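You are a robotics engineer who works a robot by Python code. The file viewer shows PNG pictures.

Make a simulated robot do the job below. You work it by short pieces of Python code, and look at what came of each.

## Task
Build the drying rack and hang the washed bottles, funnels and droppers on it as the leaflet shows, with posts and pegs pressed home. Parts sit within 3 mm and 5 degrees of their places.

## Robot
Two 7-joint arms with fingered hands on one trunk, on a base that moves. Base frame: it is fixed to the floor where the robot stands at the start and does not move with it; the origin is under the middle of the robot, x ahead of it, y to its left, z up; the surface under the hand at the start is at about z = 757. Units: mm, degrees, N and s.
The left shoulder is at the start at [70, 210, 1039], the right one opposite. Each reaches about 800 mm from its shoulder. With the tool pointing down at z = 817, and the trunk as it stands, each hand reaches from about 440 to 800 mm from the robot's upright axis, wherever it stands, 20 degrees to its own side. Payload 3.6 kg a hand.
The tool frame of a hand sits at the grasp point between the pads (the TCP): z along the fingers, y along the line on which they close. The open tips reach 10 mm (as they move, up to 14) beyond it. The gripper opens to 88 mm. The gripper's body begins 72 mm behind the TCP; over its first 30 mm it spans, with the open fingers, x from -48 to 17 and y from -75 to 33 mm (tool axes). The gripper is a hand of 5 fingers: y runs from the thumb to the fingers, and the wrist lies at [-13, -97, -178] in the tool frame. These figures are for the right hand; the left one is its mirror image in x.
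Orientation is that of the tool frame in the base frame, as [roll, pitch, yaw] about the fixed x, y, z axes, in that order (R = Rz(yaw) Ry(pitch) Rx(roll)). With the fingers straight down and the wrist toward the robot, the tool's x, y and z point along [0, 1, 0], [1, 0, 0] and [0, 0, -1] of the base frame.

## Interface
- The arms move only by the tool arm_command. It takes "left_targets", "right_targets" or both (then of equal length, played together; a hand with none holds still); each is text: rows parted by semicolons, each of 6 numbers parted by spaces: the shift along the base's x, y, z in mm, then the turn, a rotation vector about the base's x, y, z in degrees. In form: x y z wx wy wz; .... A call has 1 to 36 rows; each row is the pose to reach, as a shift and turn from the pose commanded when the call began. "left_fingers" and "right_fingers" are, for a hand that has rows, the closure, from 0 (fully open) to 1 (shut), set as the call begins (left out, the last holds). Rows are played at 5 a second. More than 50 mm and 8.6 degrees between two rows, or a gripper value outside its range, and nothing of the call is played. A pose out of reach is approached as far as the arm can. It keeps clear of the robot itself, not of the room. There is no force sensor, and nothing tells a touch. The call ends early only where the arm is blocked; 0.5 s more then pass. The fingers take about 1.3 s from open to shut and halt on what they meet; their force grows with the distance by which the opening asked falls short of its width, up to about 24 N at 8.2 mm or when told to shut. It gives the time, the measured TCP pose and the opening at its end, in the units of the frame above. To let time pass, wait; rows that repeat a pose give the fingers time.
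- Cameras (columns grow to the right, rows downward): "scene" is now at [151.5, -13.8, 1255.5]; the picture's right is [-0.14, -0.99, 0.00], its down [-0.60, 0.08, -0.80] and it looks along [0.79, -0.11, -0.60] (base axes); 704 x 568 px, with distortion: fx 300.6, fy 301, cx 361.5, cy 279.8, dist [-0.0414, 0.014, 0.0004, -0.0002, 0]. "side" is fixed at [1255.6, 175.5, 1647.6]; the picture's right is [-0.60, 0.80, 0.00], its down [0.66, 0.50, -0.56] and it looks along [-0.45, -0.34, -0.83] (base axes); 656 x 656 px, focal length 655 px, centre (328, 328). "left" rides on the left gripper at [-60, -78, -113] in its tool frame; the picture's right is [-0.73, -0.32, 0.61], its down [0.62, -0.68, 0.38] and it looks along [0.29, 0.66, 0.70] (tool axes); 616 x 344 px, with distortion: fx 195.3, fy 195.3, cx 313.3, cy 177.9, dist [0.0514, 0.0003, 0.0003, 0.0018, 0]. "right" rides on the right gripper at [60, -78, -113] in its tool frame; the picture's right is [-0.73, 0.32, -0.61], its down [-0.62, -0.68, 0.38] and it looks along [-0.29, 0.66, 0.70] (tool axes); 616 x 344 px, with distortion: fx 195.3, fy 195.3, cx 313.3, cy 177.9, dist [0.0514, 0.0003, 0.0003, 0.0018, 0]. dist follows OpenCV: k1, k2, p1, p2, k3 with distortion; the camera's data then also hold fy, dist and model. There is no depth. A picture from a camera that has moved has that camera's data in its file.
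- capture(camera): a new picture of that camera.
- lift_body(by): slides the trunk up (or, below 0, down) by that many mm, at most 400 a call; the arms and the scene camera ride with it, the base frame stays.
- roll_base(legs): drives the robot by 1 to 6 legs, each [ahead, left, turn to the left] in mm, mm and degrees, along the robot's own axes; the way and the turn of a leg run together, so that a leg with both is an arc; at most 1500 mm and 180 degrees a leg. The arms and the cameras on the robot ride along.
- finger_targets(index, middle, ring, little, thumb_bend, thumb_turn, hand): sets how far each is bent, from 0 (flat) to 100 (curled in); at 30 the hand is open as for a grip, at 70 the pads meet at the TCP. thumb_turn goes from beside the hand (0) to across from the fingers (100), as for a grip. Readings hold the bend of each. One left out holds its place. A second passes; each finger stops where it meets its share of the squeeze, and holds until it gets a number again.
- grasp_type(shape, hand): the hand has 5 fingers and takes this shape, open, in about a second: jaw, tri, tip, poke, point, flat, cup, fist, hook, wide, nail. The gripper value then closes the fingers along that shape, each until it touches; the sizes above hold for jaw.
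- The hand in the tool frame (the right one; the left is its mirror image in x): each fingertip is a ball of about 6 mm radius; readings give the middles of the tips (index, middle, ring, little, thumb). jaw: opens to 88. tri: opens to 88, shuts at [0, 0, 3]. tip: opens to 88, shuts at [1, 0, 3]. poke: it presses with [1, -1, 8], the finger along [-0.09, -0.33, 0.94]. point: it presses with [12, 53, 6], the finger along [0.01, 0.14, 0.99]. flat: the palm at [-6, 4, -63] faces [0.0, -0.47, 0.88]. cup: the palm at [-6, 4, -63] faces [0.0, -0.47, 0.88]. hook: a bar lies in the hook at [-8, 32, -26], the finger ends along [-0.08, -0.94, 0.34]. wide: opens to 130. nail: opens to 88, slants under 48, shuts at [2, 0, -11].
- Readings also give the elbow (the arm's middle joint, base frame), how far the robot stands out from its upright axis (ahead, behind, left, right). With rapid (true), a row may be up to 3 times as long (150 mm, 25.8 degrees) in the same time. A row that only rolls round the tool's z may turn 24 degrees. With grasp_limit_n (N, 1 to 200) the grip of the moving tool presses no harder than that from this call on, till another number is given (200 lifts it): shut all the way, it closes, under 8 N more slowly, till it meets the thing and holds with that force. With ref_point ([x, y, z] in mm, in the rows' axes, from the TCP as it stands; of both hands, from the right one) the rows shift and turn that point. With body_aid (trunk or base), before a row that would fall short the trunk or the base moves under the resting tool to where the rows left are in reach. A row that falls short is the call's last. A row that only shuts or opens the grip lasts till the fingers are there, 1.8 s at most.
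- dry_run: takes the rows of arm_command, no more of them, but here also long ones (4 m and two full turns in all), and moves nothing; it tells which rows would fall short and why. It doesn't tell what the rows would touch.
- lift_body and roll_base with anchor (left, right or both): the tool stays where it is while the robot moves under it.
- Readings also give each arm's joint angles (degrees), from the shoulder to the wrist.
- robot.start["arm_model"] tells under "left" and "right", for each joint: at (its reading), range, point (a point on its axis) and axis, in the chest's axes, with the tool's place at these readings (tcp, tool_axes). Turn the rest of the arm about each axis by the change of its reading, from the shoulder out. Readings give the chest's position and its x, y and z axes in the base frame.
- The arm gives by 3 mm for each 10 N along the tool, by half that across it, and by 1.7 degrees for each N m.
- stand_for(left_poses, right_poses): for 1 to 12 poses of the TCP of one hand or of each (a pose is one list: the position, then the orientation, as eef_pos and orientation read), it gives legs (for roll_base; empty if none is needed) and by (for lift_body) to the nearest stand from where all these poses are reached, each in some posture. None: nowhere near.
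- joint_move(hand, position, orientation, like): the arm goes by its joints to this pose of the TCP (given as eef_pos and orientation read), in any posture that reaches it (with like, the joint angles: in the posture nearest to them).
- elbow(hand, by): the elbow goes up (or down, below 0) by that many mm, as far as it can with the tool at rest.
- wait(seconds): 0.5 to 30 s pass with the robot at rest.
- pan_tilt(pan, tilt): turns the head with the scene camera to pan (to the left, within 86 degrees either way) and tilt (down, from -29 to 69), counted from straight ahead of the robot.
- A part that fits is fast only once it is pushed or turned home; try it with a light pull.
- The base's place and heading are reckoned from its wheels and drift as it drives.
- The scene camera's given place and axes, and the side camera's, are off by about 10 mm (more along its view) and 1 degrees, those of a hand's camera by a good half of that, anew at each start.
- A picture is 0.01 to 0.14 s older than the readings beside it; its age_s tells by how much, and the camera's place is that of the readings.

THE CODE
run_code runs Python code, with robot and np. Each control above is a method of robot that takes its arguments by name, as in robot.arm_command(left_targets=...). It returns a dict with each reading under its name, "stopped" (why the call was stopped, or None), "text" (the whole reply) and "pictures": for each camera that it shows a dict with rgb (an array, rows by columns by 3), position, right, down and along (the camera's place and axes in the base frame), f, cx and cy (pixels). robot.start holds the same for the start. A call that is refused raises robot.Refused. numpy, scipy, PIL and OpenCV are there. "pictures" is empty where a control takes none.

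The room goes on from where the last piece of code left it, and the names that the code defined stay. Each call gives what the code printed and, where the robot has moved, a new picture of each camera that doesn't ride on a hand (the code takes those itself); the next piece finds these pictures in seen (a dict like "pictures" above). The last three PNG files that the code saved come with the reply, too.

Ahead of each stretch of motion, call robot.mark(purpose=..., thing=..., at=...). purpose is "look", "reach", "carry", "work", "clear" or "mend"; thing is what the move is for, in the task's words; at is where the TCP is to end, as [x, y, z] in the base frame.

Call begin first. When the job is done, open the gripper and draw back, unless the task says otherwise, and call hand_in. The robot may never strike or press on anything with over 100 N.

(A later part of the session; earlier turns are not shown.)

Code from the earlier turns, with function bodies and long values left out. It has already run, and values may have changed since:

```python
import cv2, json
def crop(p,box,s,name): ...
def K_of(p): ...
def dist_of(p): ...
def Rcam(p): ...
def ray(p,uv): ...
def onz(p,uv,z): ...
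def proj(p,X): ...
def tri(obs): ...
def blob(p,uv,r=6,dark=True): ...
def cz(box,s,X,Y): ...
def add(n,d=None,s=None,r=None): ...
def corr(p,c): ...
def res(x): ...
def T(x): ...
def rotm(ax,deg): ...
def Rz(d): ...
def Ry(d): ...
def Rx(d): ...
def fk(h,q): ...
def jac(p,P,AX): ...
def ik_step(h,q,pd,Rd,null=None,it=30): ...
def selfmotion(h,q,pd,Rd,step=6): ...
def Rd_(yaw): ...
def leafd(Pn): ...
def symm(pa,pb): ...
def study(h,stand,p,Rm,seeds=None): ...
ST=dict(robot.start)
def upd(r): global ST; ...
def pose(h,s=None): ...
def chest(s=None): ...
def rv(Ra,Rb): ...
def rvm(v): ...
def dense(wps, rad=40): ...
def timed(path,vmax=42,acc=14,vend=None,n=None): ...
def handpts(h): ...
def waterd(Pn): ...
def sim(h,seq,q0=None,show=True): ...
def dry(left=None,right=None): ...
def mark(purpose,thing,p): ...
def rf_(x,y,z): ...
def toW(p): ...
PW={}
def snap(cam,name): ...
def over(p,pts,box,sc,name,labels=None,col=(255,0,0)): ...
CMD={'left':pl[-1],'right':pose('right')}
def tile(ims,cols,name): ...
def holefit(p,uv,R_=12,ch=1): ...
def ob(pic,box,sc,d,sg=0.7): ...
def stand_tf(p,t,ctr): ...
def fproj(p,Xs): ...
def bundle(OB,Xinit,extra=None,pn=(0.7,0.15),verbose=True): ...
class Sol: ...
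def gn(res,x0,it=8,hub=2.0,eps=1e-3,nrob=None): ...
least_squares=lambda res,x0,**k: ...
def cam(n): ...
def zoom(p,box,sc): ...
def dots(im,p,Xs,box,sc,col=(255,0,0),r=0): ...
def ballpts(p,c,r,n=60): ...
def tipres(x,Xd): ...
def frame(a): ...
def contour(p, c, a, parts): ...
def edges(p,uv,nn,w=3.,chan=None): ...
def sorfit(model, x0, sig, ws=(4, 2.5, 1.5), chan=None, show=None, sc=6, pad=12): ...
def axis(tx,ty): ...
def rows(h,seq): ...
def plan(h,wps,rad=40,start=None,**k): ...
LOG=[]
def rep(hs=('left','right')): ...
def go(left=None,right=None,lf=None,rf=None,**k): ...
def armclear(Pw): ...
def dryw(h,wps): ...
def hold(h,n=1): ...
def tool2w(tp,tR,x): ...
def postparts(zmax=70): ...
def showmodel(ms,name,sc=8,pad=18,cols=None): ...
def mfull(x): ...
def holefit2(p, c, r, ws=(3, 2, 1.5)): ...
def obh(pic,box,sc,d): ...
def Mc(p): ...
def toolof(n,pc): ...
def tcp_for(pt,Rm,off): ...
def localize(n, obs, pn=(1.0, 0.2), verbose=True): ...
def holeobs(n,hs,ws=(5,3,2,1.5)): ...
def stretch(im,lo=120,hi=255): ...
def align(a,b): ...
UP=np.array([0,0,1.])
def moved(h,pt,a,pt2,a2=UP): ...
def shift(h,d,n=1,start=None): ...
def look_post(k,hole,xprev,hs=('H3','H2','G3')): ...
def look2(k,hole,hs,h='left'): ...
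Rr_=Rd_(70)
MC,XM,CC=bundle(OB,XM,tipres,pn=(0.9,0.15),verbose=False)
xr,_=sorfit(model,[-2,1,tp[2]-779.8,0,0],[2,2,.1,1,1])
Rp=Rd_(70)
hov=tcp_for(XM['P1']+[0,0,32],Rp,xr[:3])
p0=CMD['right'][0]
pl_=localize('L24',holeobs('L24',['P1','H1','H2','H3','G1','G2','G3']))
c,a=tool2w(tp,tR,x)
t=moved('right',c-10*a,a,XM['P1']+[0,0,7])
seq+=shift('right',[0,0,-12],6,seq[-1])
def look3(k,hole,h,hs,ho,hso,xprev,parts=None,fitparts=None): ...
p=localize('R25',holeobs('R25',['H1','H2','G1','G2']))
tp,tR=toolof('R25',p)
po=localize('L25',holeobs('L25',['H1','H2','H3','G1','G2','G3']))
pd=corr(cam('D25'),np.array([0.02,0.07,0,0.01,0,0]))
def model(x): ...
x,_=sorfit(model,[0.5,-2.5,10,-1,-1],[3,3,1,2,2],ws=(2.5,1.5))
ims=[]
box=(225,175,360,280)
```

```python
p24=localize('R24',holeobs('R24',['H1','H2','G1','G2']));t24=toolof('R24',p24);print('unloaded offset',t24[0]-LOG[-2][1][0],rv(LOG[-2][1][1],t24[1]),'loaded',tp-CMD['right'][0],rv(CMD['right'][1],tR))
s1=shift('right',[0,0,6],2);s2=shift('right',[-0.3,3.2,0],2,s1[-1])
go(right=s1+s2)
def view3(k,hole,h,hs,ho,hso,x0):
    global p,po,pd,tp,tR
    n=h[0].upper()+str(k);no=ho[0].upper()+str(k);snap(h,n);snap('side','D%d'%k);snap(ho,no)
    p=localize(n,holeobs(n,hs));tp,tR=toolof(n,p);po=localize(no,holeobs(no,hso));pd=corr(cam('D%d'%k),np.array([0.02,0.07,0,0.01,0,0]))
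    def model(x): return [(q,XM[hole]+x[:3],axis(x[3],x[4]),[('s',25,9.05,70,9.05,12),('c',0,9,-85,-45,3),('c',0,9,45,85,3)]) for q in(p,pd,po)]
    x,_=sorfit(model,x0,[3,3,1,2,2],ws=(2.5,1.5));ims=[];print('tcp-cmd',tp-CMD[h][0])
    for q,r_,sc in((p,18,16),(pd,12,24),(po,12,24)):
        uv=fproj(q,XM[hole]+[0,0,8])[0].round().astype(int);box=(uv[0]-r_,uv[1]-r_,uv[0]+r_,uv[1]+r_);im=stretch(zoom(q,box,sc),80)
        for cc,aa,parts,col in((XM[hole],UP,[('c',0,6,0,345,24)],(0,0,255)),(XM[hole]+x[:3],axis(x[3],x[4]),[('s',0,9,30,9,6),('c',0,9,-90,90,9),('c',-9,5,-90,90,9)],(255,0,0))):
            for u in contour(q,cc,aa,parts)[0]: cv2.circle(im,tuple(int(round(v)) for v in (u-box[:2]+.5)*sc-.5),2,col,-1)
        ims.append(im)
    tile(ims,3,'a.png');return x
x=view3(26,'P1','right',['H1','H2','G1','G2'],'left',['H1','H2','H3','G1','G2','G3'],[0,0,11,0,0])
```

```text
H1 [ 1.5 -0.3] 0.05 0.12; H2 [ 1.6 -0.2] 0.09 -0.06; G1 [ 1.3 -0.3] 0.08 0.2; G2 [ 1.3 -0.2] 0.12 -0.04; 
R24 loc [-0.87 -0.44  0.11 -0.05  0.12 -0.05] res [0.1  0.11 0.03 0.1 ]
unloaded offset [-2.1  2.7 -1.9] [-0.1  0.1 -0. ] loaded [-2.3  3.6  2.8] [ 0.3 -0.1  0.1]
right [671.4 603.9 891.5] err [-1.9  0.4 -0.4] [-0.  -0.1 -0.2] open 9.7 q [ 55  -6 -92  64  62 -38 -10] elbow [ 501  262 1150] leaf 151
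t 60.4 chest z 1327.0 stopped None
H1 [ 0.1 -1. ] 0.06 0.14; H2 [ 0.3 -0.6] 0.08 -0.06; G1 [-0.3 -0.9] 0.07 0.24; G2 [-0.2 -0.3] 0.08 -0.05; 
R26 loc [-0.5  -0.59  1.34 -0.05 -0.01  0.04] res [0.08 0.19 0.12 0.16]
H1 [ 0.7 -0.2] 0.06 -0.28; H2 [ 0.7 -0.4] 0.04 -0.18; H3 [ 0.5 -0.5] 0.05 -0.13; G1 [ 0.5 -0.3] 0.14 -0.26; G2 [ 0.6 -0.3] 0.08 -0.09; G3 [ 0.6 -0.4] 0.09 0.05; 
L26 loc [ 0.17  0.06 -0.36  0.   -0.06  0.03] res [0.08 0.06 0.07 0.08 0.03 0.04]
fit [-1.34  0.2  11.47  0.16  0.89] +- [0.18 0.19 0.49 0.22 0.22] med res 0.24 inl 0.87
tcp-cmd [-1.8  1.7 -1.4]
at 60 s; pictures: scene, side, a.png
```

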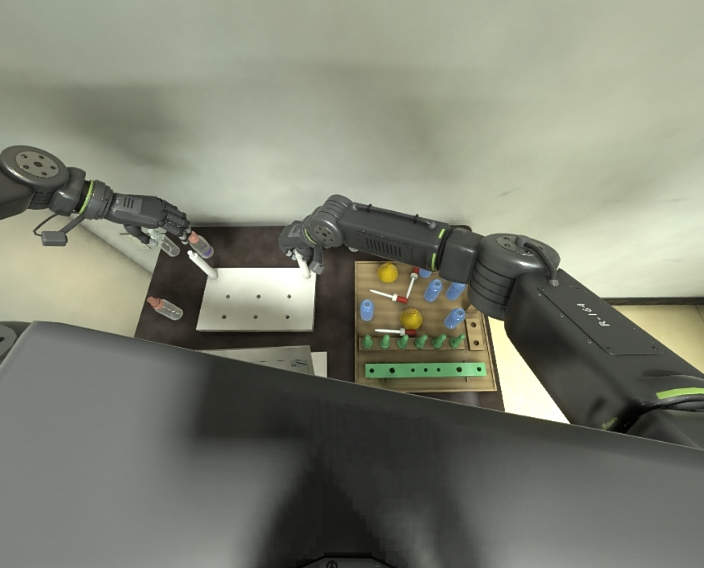

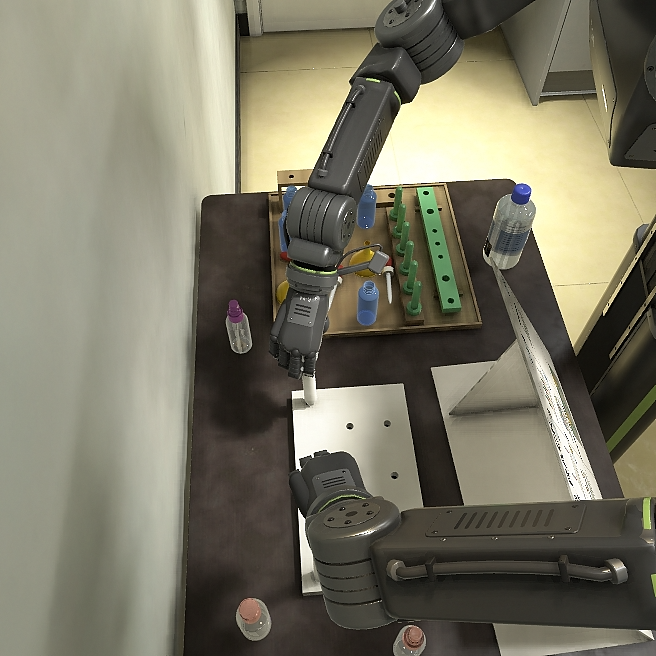

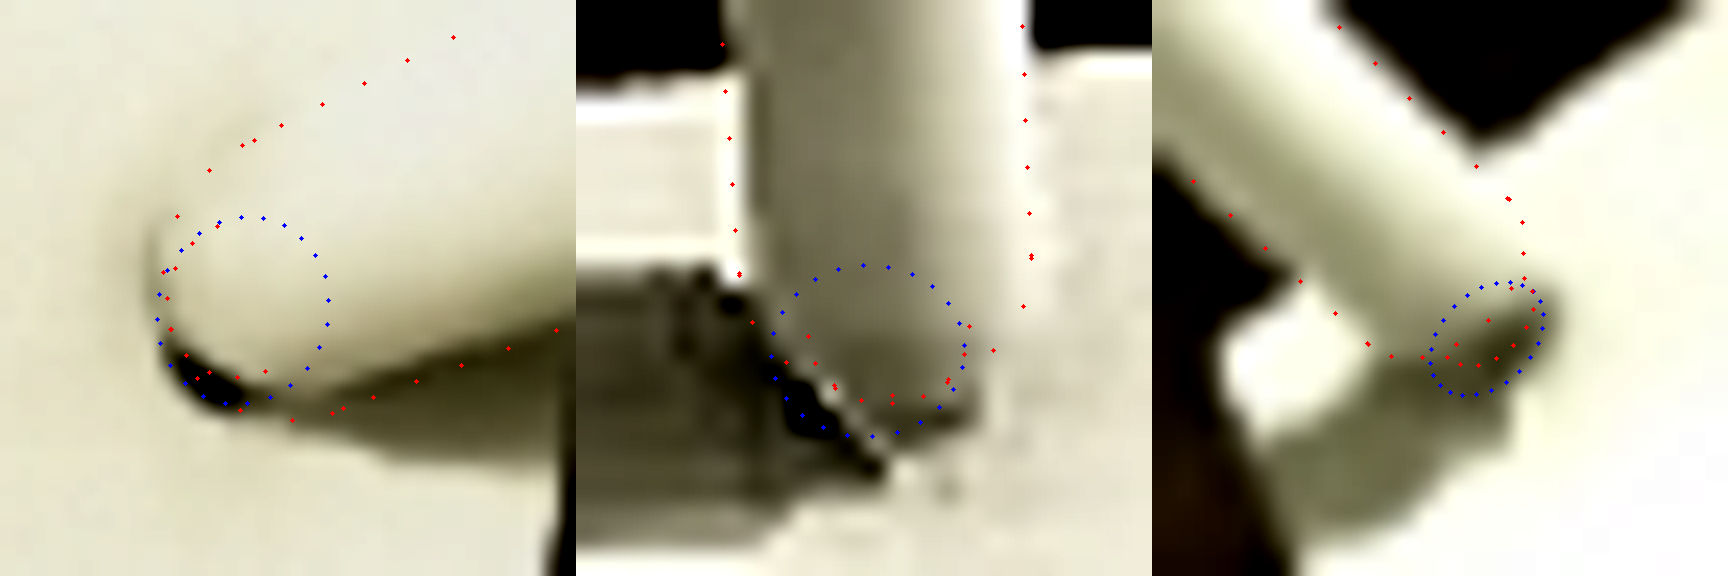

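```python
upd(robot.wait(seconds=0.5));snap('right','R27');snap('side','D27');print(ST['right_fingertips'])
box=(225,195,325,275);box2=(295,365,325,415)
tile([stretch(zoom(PW[n],box,6),60) for n in('R25','R26','R27')]+[stretch(zoom(PW[n],box2,10),60) for n in('D25','D26','D27')],3,'a.png')
```

```text
[[4.8, 9.7, 3.4], [-9.0, 9.6, 2.8], [-23.3, 3.7, 0.7], [-35.3, 5.9, -9.9], [0.0, -14.7, 3.0]]
at 61 s; pictures: scene, side, a.png
```

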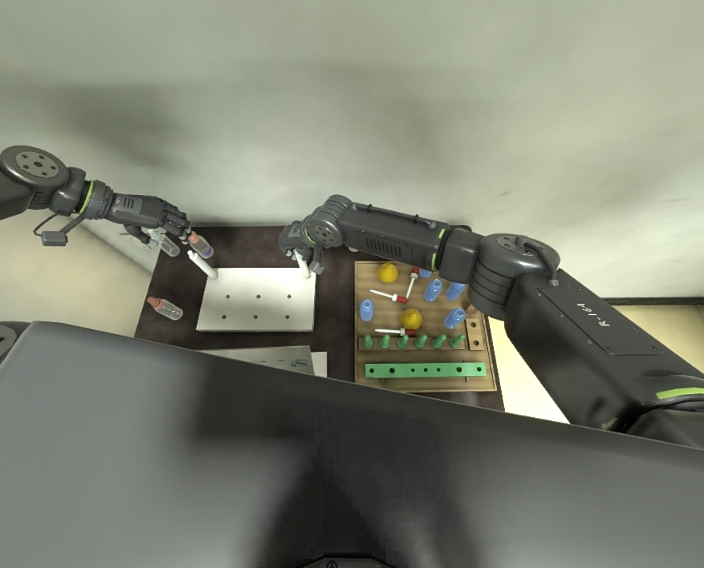

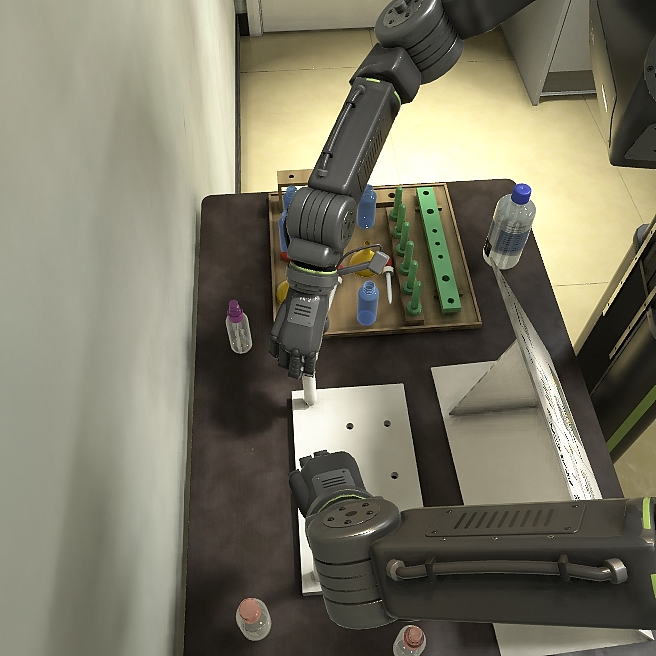

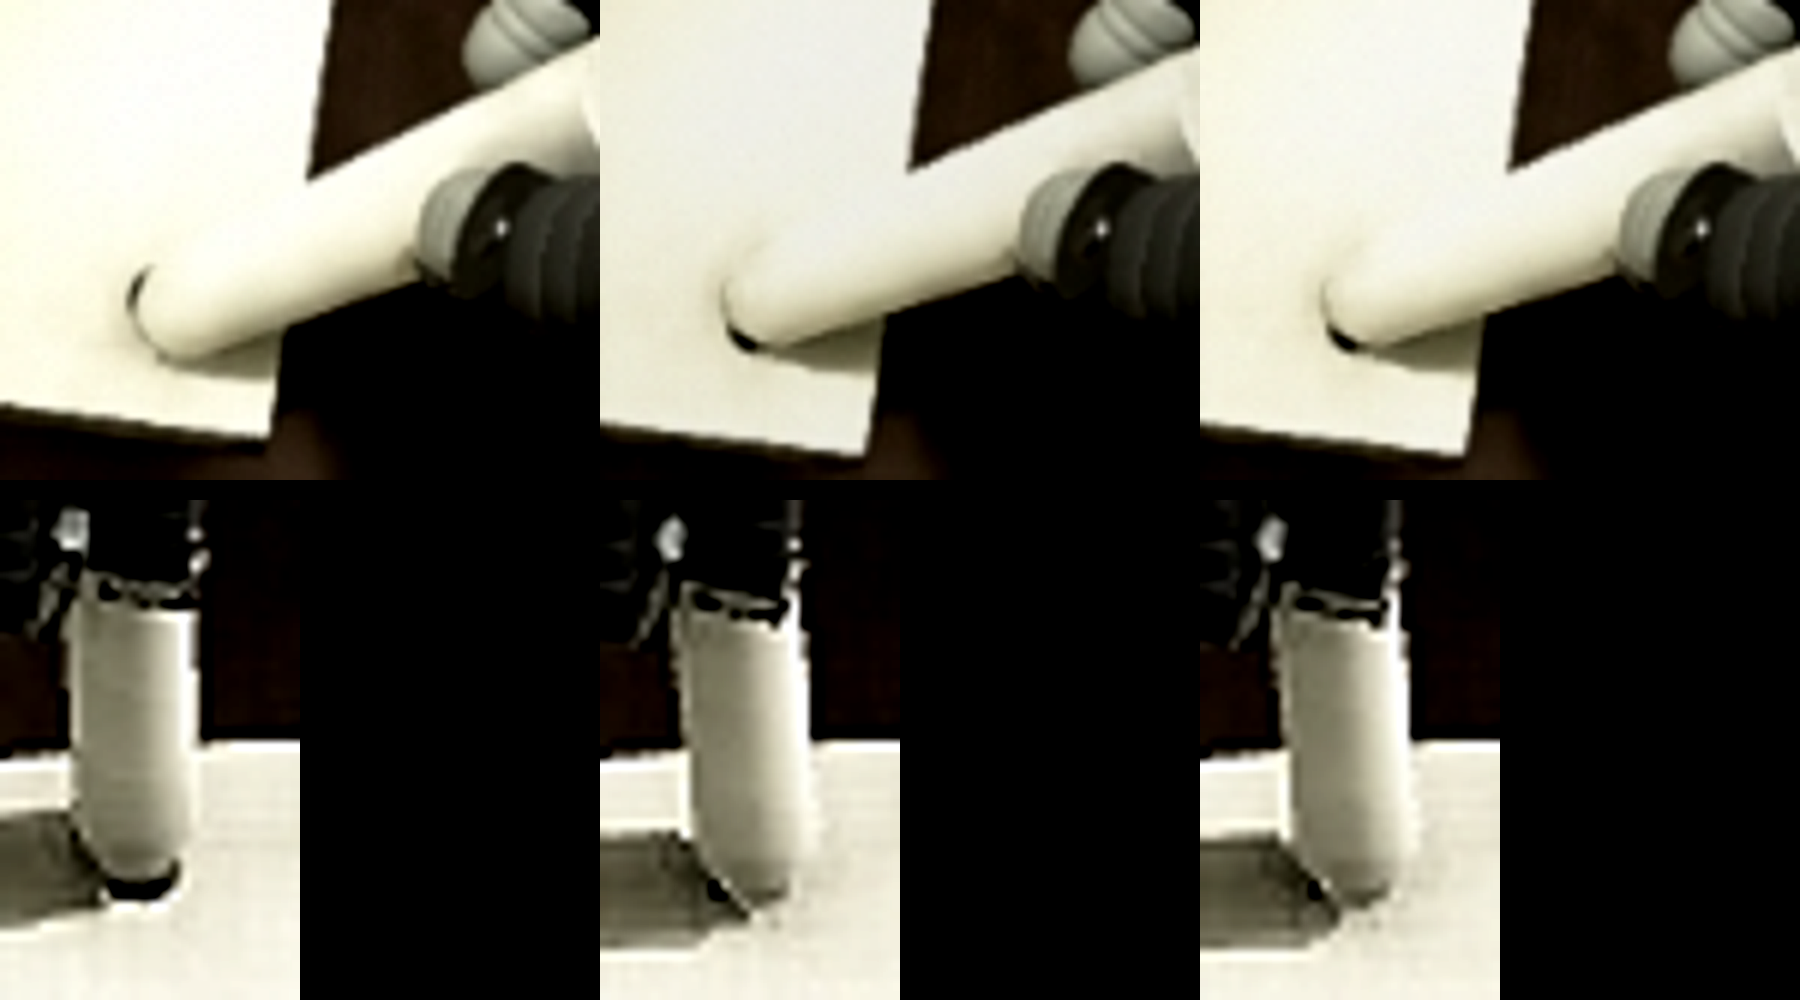

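```python
s1=shift('right',[0.5,-0.5,1]);s2=shift('right',[1.1,-1.0,0],1,s1[-1]);s3=shift('right',[0,0,-7],4,s2[-1])
go(right=s1+s2+s3)
x=view3(28,'P1','right',['H1','H2','G1','G2'],'left',['H1','H2','H3','G1','G2','G3'],[0,0,6,0,0])
```

```text
right [674.  602.3 884.4] err [-0.9  0.3 -1.5] [-0.  -0.1 -0.1] open 9.7 q [ 54  -6 -92  62  63 -38 -11] elbow [ 497  270 1150] leaf 150
t 62.6 chest z 1327.0 stopped None
H1 [ 2.4 -1. ] 0.04 0.09; H2 [ 2.6 -1. ] 0.06 -0.06; G1 [ 2.3 -1. ] 0.06 0.22; G2 [ 2.3 -0.8] 0.12 -0.04; 
R28 loc [-1.35 -1.15  0.01 -0.1   0.17 -0.07] res [0.07 0.11 0.06 0.17]
H1 [ 0.8 -0.1] 0.06 -0.24; H2 [ 0.8 -0.3] 0.05 -0.14; H3 [ 0.6 -0.4] 0.04 -0.12; G1 [ 0.5 -0.3] 0.13 -0.24; G2 [ 0.7 -0.2] 0.08 -0.07; G3 [ 0.7 -0.3] 0.07 0.08; 
L28 loc [ 0.21  0.03 -0.34 -0.01 -0.06  0.03] res [0.1  0.06 0.09 0.07 0.04 0.01]
fit [ 0.43 -0.68  4.69  0.43  0.09] +- [0.18 0.18 0.5  0.22 0.21] med res 0.16 inl 0.93
tcp-cmd [-2.8  1.5 -2.2]
at 63 s; pictures: scene, side, a.png
```

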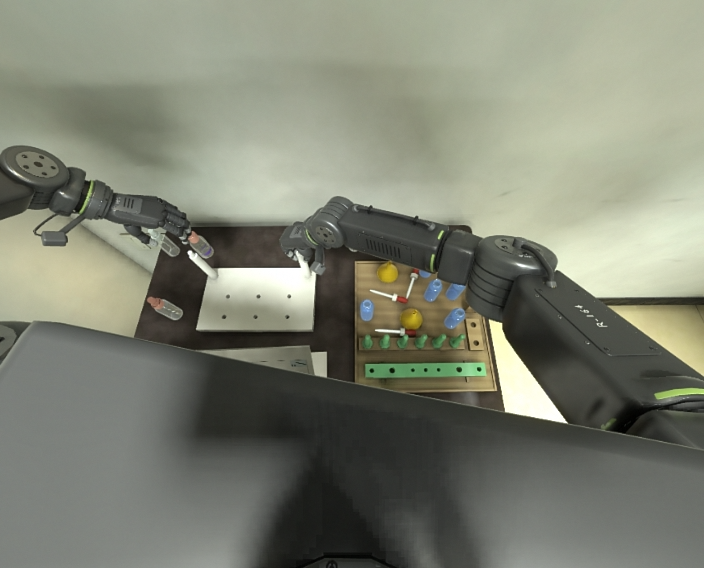

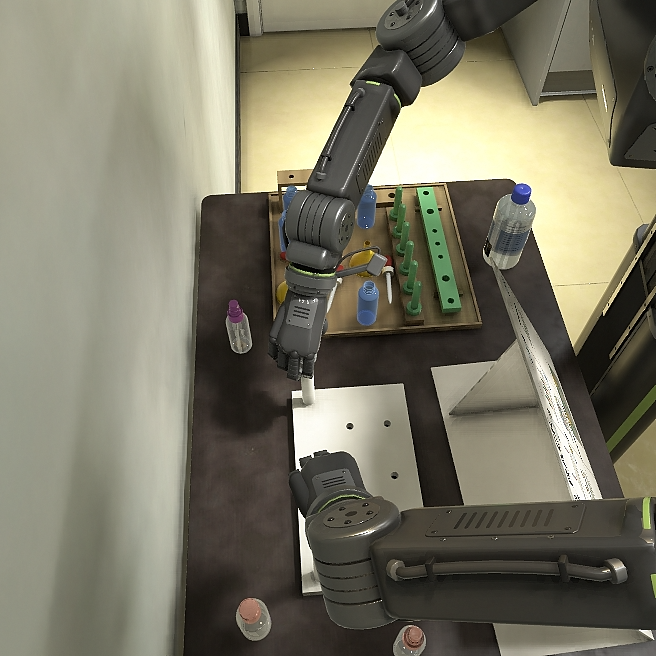

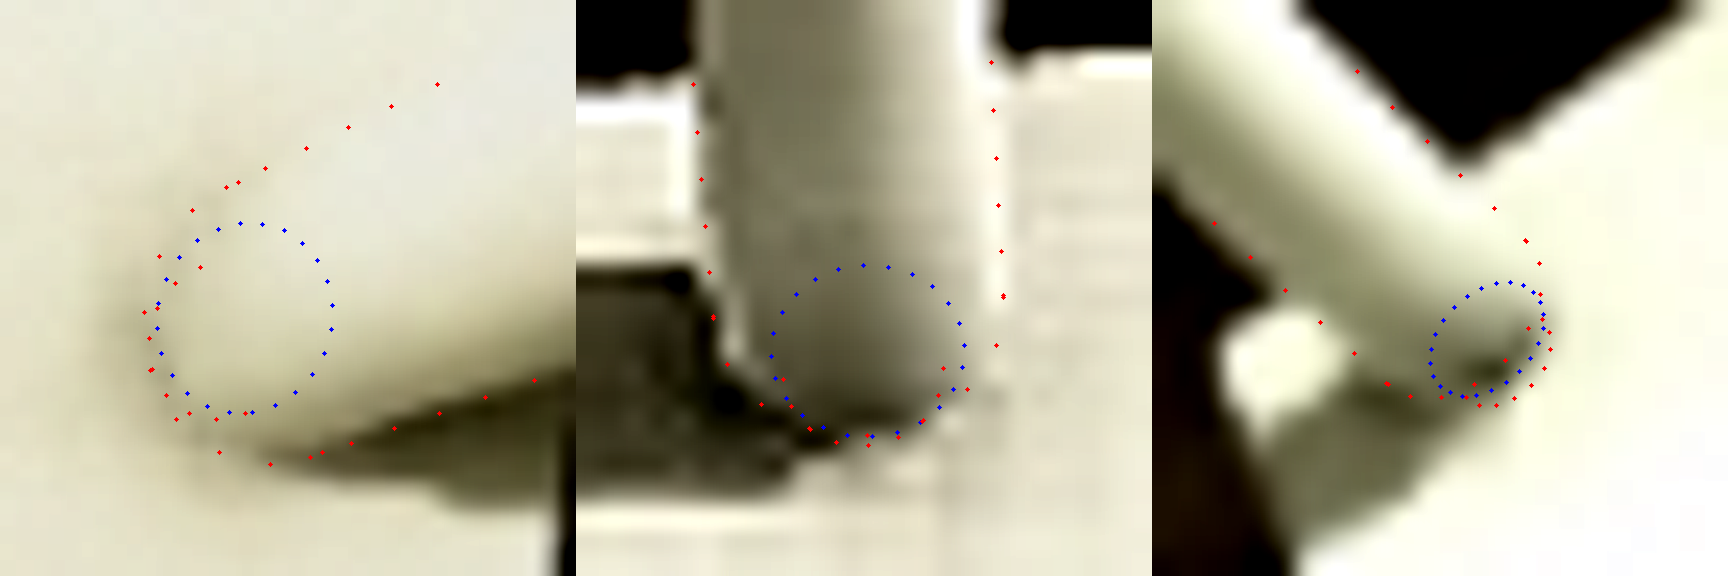

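```python
go(right=shift('right',[0,0,-11.5],5),grasp_limit_n=12);print(ST['right_fingertips'])
zeq=pose('right')[0][2]+1.2
go(right=shift('right',[0,0,zeq+2.5-CMD['right'][0][2]],3));print(ST['right_fingertips'])
x=view3(29,'P1','right',['H1','H2','G1','G2'],'left',['H1','H2','H3','G1','G2','G3'],[0,0,0,0,0])
```

```text
right [672.1 601.9 877.6] err [-2.7 -0.1  3.2] [ 0.  -0.2 -0.1] open 9.8 q [ 53  -7 -92  60  64 -37 -13] elbow [ 497  270 1146] leaf 148
t 63.8 chest z 1327.0 stopped None
[[5.2, 7.6, 2.6], [-9.0, 9.6, 2.8], [-23.3, 3.7, 0.7], [-35.3, 5.9, -9.9], [-0.2, -13.2, 2.2]]
right [673.7 603.6 879.9] err [-1.1  1.6 -1.4] [-0.1  0.   0. ] open 9.6 q [ 53  -7 -92  60  64 -37 -13] elbow [ 496  271 1146] leaf 149
t 64.6 chest z 1327.0 stopped None
[[5.2, 7.6, 2.6], [-9.0, 9.6, 2.8], [-23.3, 3.7, 0.7], [-35.3, 5.9, -9.9], [-0.2, -13.2, 2.2]]
H1 [ 0.7 -2.3] 0.04 0.13; H2 [ 0.6 -2.8] 0.05 -0.12; G1 [ 0.7 -2.2] 0.08 0.23; G2 [ 0.8 -2.4] 0.12 -0.13; 
R29 loc [-0.16 -1.33  0.39 -0.19 -0.02 -0.06] res [0.07 0.09 0.06 0.09]
H1 [ 0.9 -0.2] 0.03 -0.31; H2 [ 0.8 -0.4] 0.07 -0.17; H3 [ 0.7 -0.4] 0.03 -0.17; G1 [0.9 0.1] 0.1 -0.38; G2 [ 0.8 -0.2] 0.1 -0.05; G3 [ 0.7 -0.4] 0.08 0.06; 
L29 loc [ 0.12  0.1  -0.53 -0.04 -0.07  0.01] res [0.03 0.03 0.06 0.11 0.02 0.04]
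fit [ 0.51 -0.09  0.06 -0.02 -0.21] +- [0.16 0.17 0.45 0.21 0.21] med res 0.13 inl 0.93
tcp-cmd [-1.7  3.4 -1.1]
at 65 s; pictures: scene, side, a.png
```

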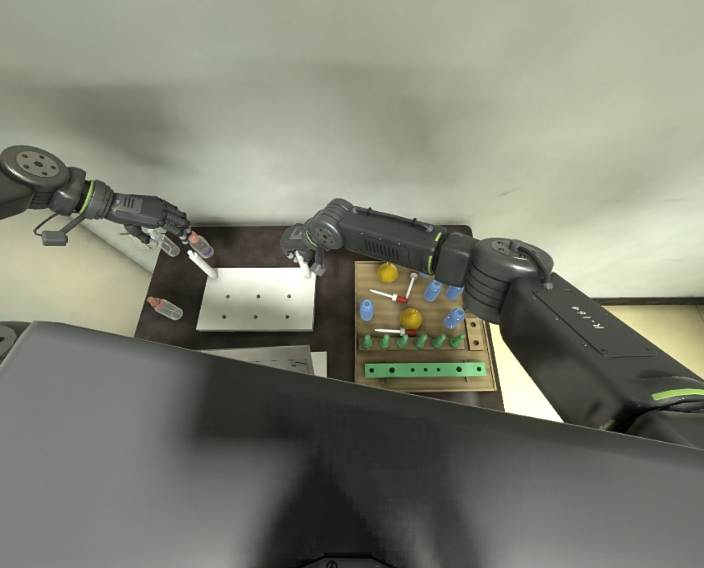

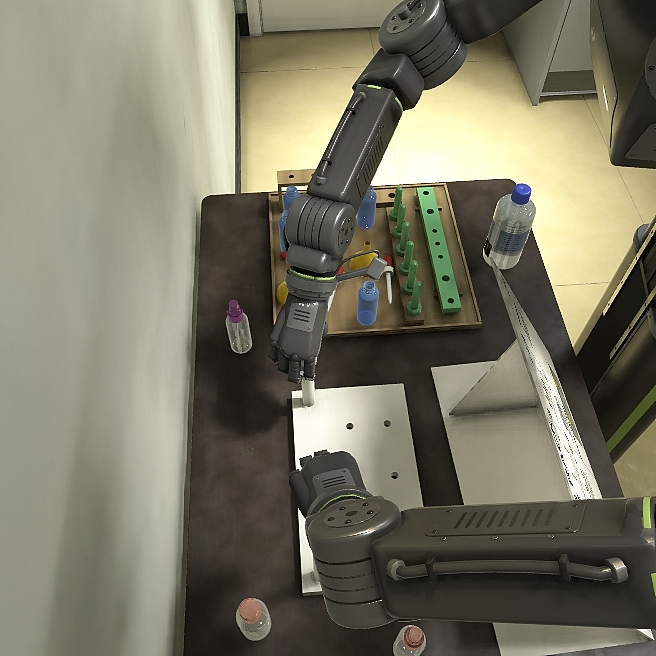

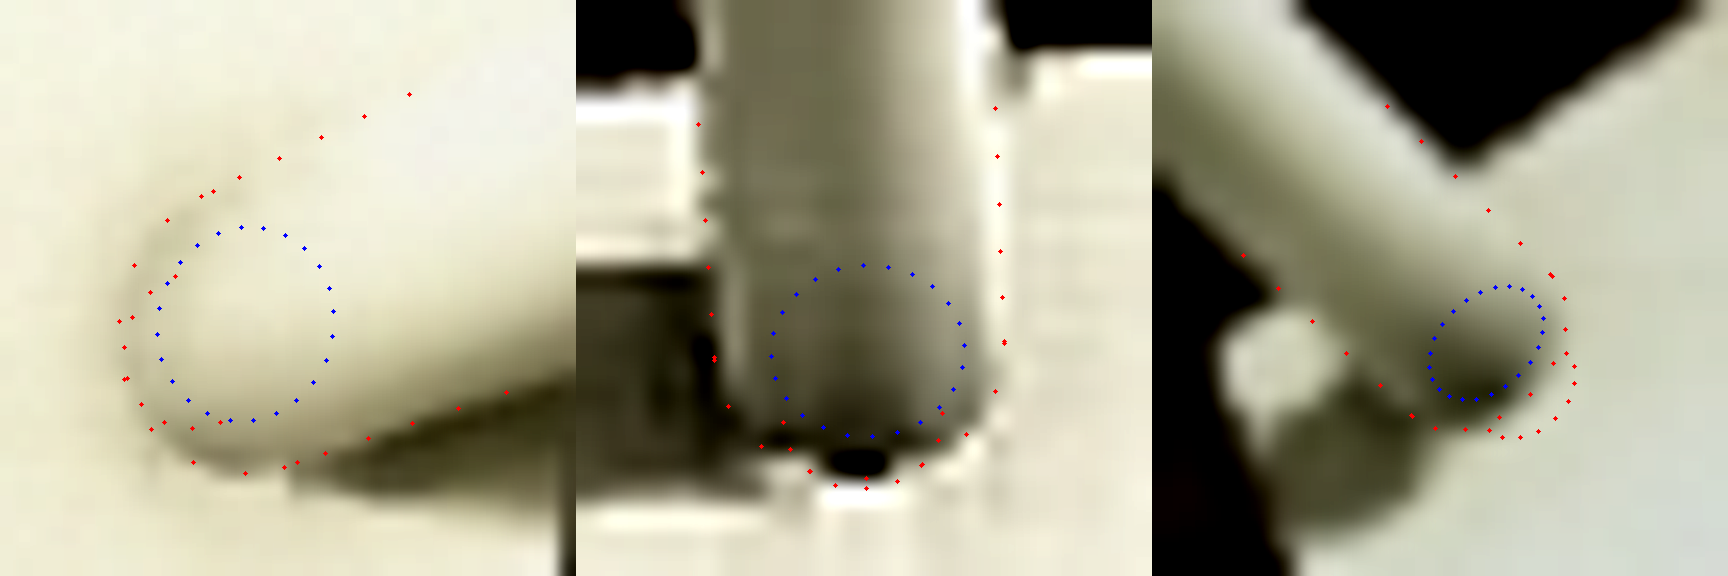

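```python
go(right=shift('right',[0,0,4],2));print(ST['right_fingertips'])
x=view3(30,'P1','right',['H1','H2','G1','G2'],'left',['H1','H2','H3','G1','G2','G3'],[0,0,0,0,0])
```

```text
right [675.1 602.8 883.8] err [ 0.3  0.8 -1.5] [-0.  -0.1  0. ] open 9.1 q [ 54  -6 -92  62  63 -38 -12] elbow [ 499  268 1151] leaf 152
t 65.4 chest z 1328.0 stopped None
[[5.8, 9.0, 3.3], [-9.0, 9.6, 2.8], [-23.3, 3.7, 0.7], [-35.3, 5.9, -9.9], [-0.2, -13.2, 2.2]]
H1 [ 1.5 -1.3] 0.04 0.13; H2 [ 1.5 -1.4] 0.06 -0.01; G1 [ 1.3 -1.3] 0.06 0.2; G2 [ 1.3 -1. ] 0.12 -0.01; 
R30 loc [-0.89 -1.05  0.39 -0.1   0.07 -0.06] res [0.1  0.12 0.06 0.18]
H1 [ 0.6 -0.3] 0.09 -0.34; H2 [ 0.5 -0.5] 0.04 -0.16; H3 [ 0.5 -0.5] 0.05 -0.13; G1 [0.6 0. ] 0.08 -0.41; G2 [ 0.5 -0.2] 0.11 -0.07; G3 [ 0.5 -0.4] 0.07 0.07; 
L30 loc [ 0.06  0.18 -0.44 -0.02 -0.05  0.03] res [0.03 0.06 0.09 0.12 0.08 0.04]
fit [ 0.99 -0.9   1.88  0.55  0.51] +- [0.18 0.19 0.54 0.22 0.23] med res 0.22 inl 0.91
tcp-cmd [-0.8  2.1 -2. ]
at 65 s; pictures: scene, side, a.png
```

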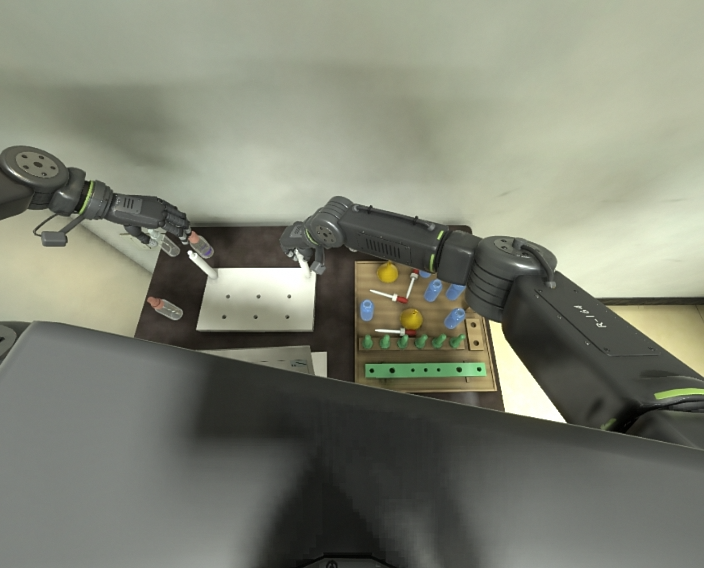

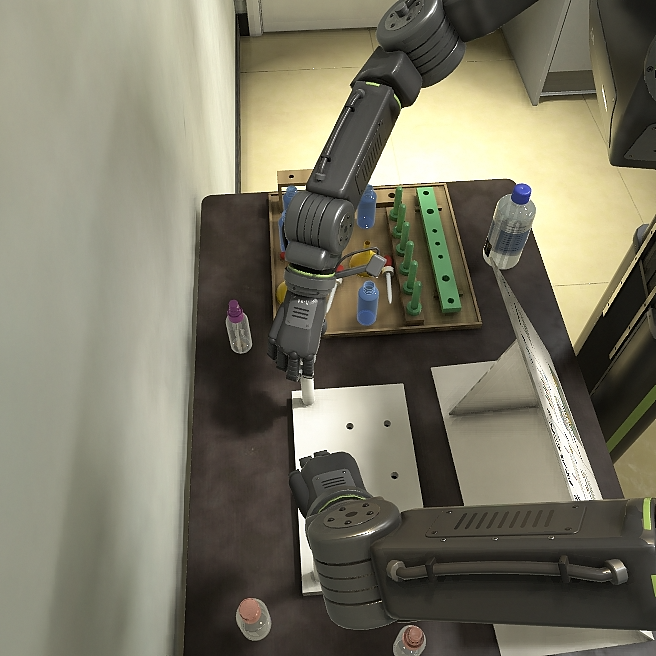

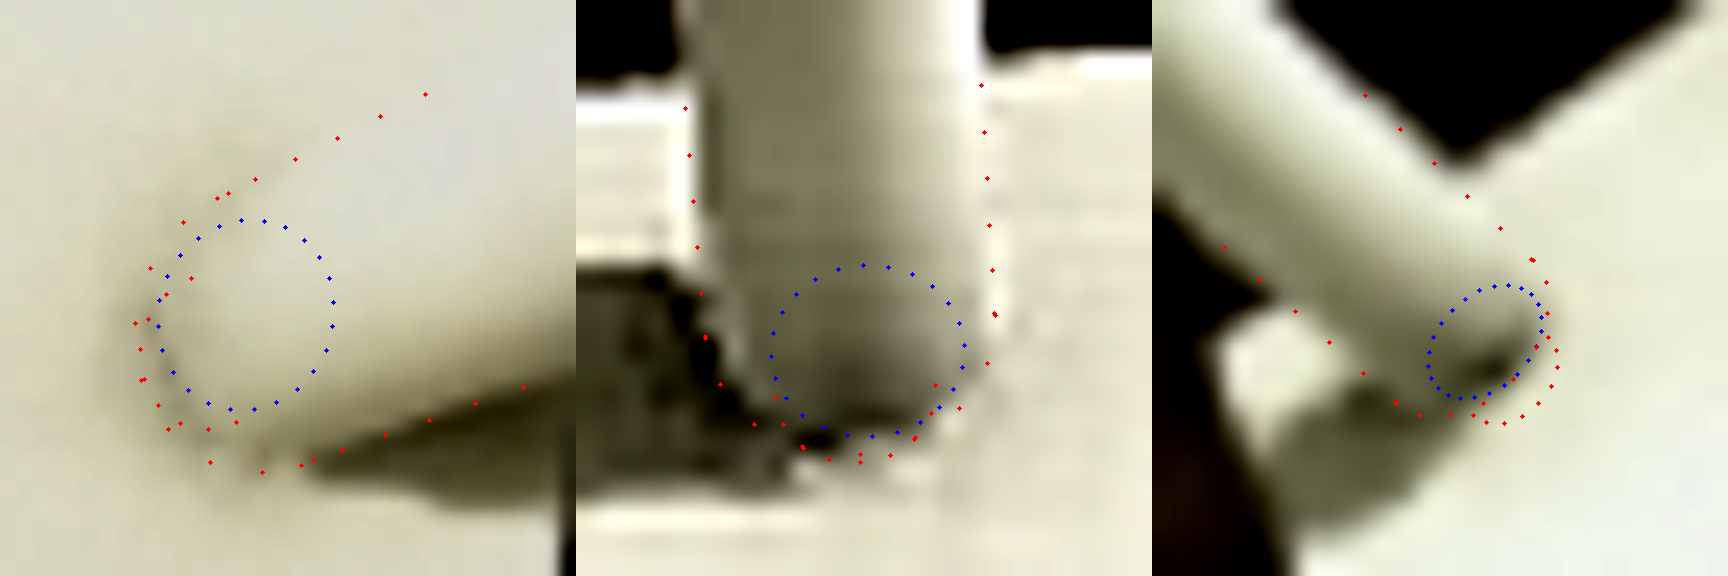

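```python
mark('mend','post',CMD['right'][0]-[0,0,6])
s1=shift('right',[0,0,7],2);s2=shift('right',[0,0,-8],4,s1[-1])
go(right=s1+s2)
e=pose('right')[0][2]-CMD['right'][0][2]
if e<0.3:
    mark('work','post',CMD['right'][0]-[0,0,6])
    go(right=shift('right',[0,0,869.5-CMD['right'][0][2]],5)+hold('right',0),grasp_limit_n=16);print(ST['right_fingertips'])
x=view3(31,'P1','right',['H1','H2','G1','G2'],'left',['H1','H2','H3','G1','G2','G3'],[0,0,0,0,0])
```

```text
right [672.8 603.6 889. ] err [-2.1  1.6  4.7] [ 0.1 -0.2  0. ] open 9.8 q [ 54  -6 -92  62  63 -38 -12] elbow [ 500  268 1148] leaf 151
t 66.8 chest z 1327.0 stopped None
H1 [ 0.8 -1.5] 0.05 0.11; H2 [ 0.7 -1.4] 0.06 -0.12; G1 [ 0.5 -1.5] 0.03 0.19; G2 [ 0.5 -1.1] 0.13 0.04; 
R31 loc [-0.63 -1.02  0.8  -0.08  0.   -0.05] res [0.14 0.06 0.05 0.2 ]
H1 [-0.  -2.6] 0.04 -0.45; H2 [-0.2 -2.4] 0.06 -0.07; H3 [-0.3 -2.2] 0.09 -0.07; G1 [-0.3 -2.5] 0.1 -0.27; G2 [-0.5 -2.3] 0.06 -0.05; G3 [-0.5 -2.2] 0.06 0.1; 
L31 loc [ 0.08  0.95 -0.41  0.12 -0.07 -0.11] res [0.07 0.03 0.1  0.1  0.08 0.1 ]
fit [ 2.07 -1.87  2.02 -0.76  0.8 ] +- [0.19 0.2  0.54 0.22 0.23] med res 0.15 inl 0.90
tcp-cmd [-2.6  3.   4.2]
at 67 s; pictures: scene, side, a.png
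```

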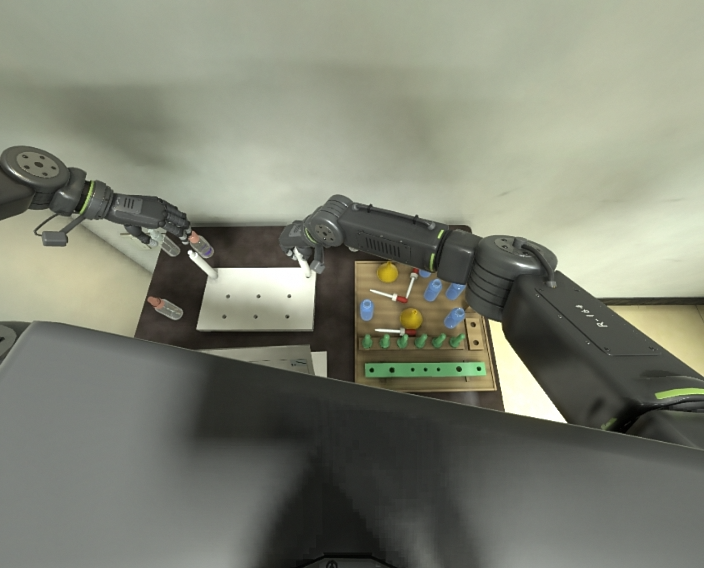

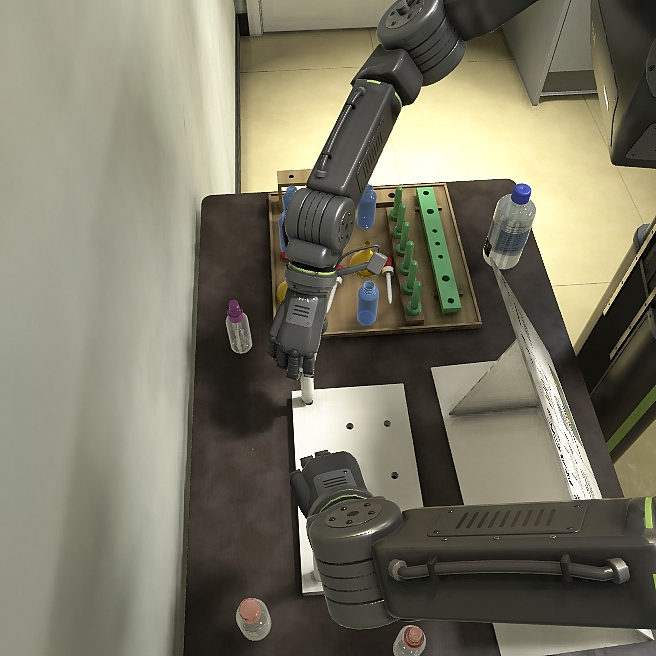

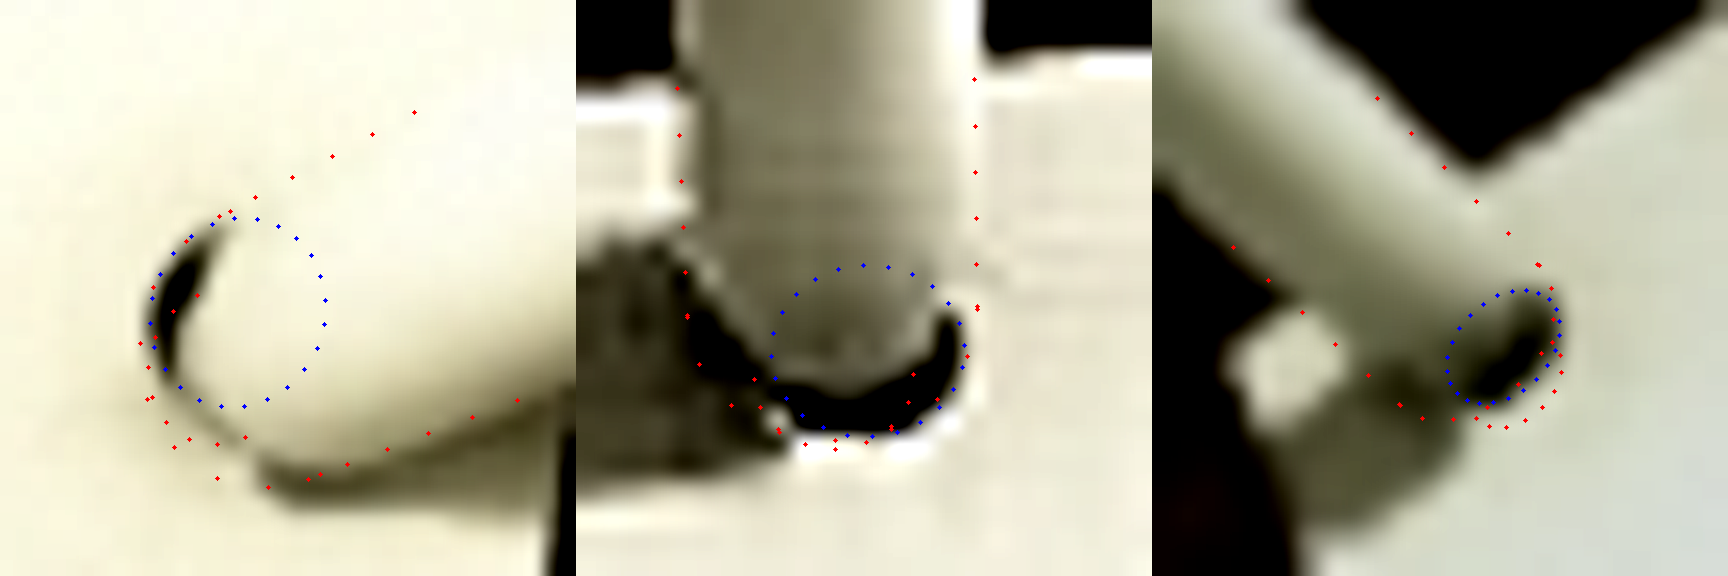

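```python
go(right=shift('right',[0,0,7.5],3))
x=view3(32,'P1','right',['H1','H2','G1','G2'],'left',['H1','H2','H3','G1','G2','G3'],[0.5,-1,11,0,0])
```

```text
right [674.2 601.7 889.8] err [-0.6 -0.3 -2. ] [ 0.1 -0.1 -0.1] open 9.7 q [ 54  -6 -92  64  62 -38 -10] elbow [ 495  262 1152] leaf 153
t 67.9 chest z 1327.0 stopped None
H1 [ 0.3 -0.2] 0.05 0.12; H2 [0.3 0.3] 0.06 -0.02; G1 [-0.1 -0.1] 0.04 0.21; G2 [0.1 0.4] 0.07 0.07; 
R32 loc [-0.47 -0.13  0.79 -0.03  0.03  0.06] res [0.1  0.03 0.14 0.08]
H1 [ 0.4 -2.2] 0.09 -0.28; H2 [ 0.3 -2. ] 0.05 -0.16; H3 [ 0.2 -1.9] 0.05 -0.12; G1 [ 0.1 -2. ] 0.09 -0.24; G2 [ 0.1 -1.9] 0.09 -0.09; G3 [ 0.2 -1.9] 0.1 0.05; 
L32 loc [ 0.24  0.67 -0.59  0.12 -0.09 -0.03] res [0.06 0.06 0.08 0.1  0.06 0.06]
fit [ 1.41 -2.34 11.27 -0.05  0.86] +- [0.17 0.16 0.48 0.21 0.2 ] med res 0.18 inl 0.91
tcp-cmd [-0.7  0.3 -2.8]
at 68 s; pictures: scene, side, a.png
```

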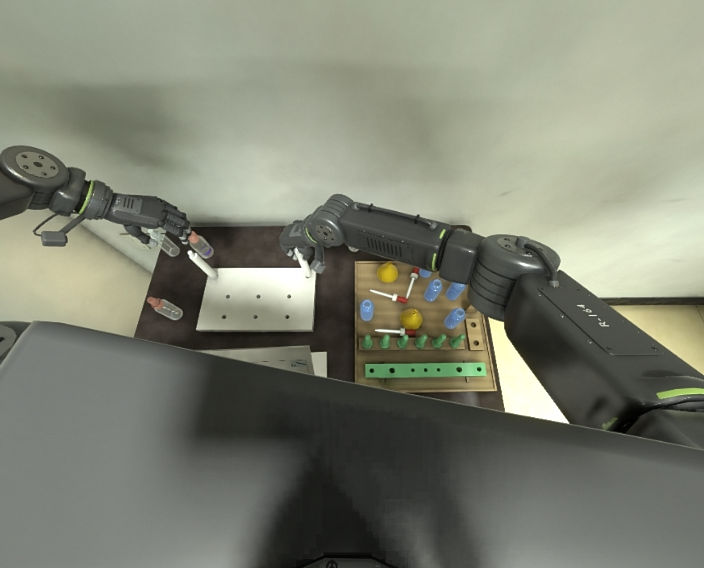

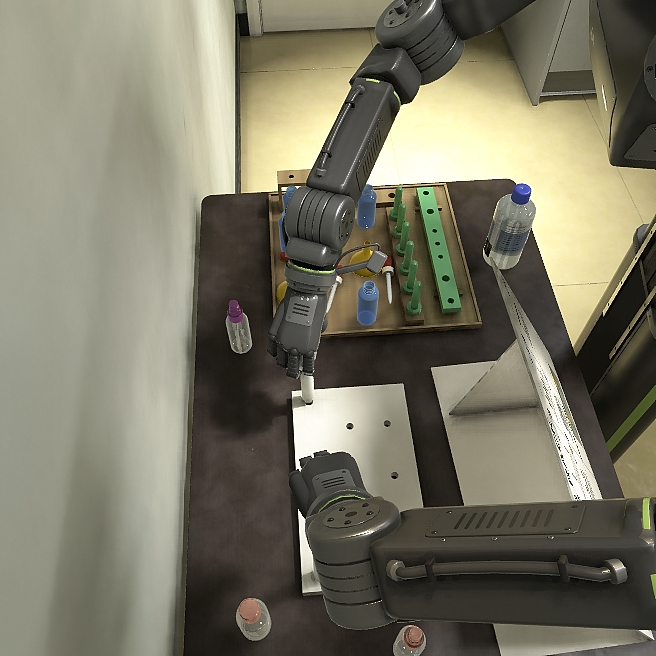

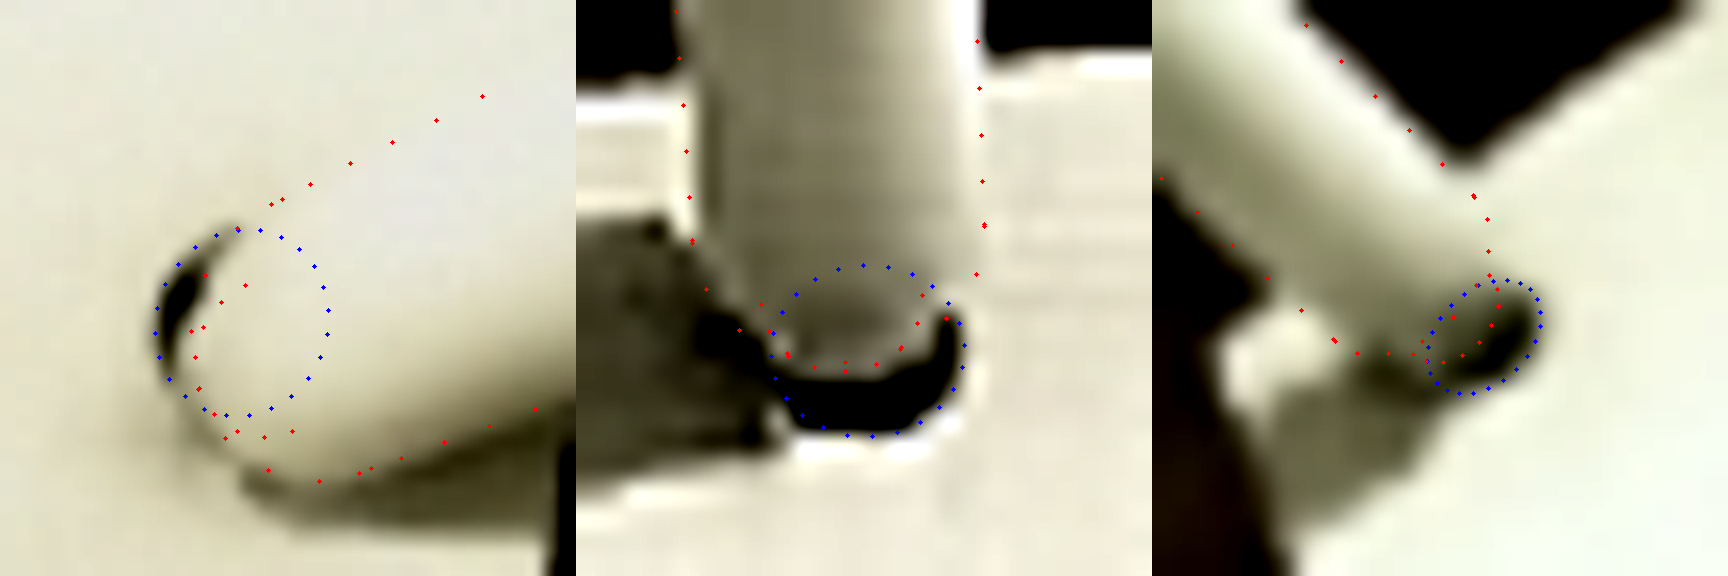

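```python
s1=shift('right',[-0.3,0.5,0.8]);s2=shift('right',[-0.9,1.5,0],3,s1[-1])
go(right=s1+s2)
x=view3(33,'P1','right',['H1','H2','G1','G2'],'left',['H1','H2','H3','G1','G2','G3'],[0,0,11.5,0,0])
```

```text
right [672.6 604.  893.4] err [-1.   0.   0.8] [ 0.1 -0.1  0. ] open 9.7 q [ 54  -6 -92  64  62 -39 -10] elbow [ 501  263 1151] leaf 152
t 68.8 chest z 1327.0 stopped None
H1 [ 3.2 -1.5] 0.05 0.11; H2 [ 3.2 -1.3] 0.05 -0.04; G1 [ 2.9 -1.5] 0.04 0.22; G2 [ 2.9 -1.2] 0.1 -0.03; 
R33 loc [-1.73 -1.53  0.13 -0.12  0.22 -0.13] res [0.13 0.06 0.11 0.19]
H1 [ 0.3 -2.1] 0.1 -0.3; H2 [ 0.3 -2.1] 0.04 -0.15; H3 [ 0.3 -1.9] 0.07 -0.12; G1 [ 0.1 -1.9] 0.08 -0.32; G2 [ 0.1 -1.8] 0.12 -0.07; G3 [ 0.1 -1.8] 0.07 0.09; 
L33 loc [ 0.25  0.7  -0.58  0.11 -0.08 -0.01] res [0.07 0.04 0.1  0.09 0.05 0.08]
fit [ 0.77 -0.78 13.12 -0.98  0.61] +- [0.17 0.17 0.48 0.21 0.21] med res 0.22 inl 0.90
tcp-cmd [-3.4  1.5 -0. ]
at 69 s; pictures: scene, side, a.png
```

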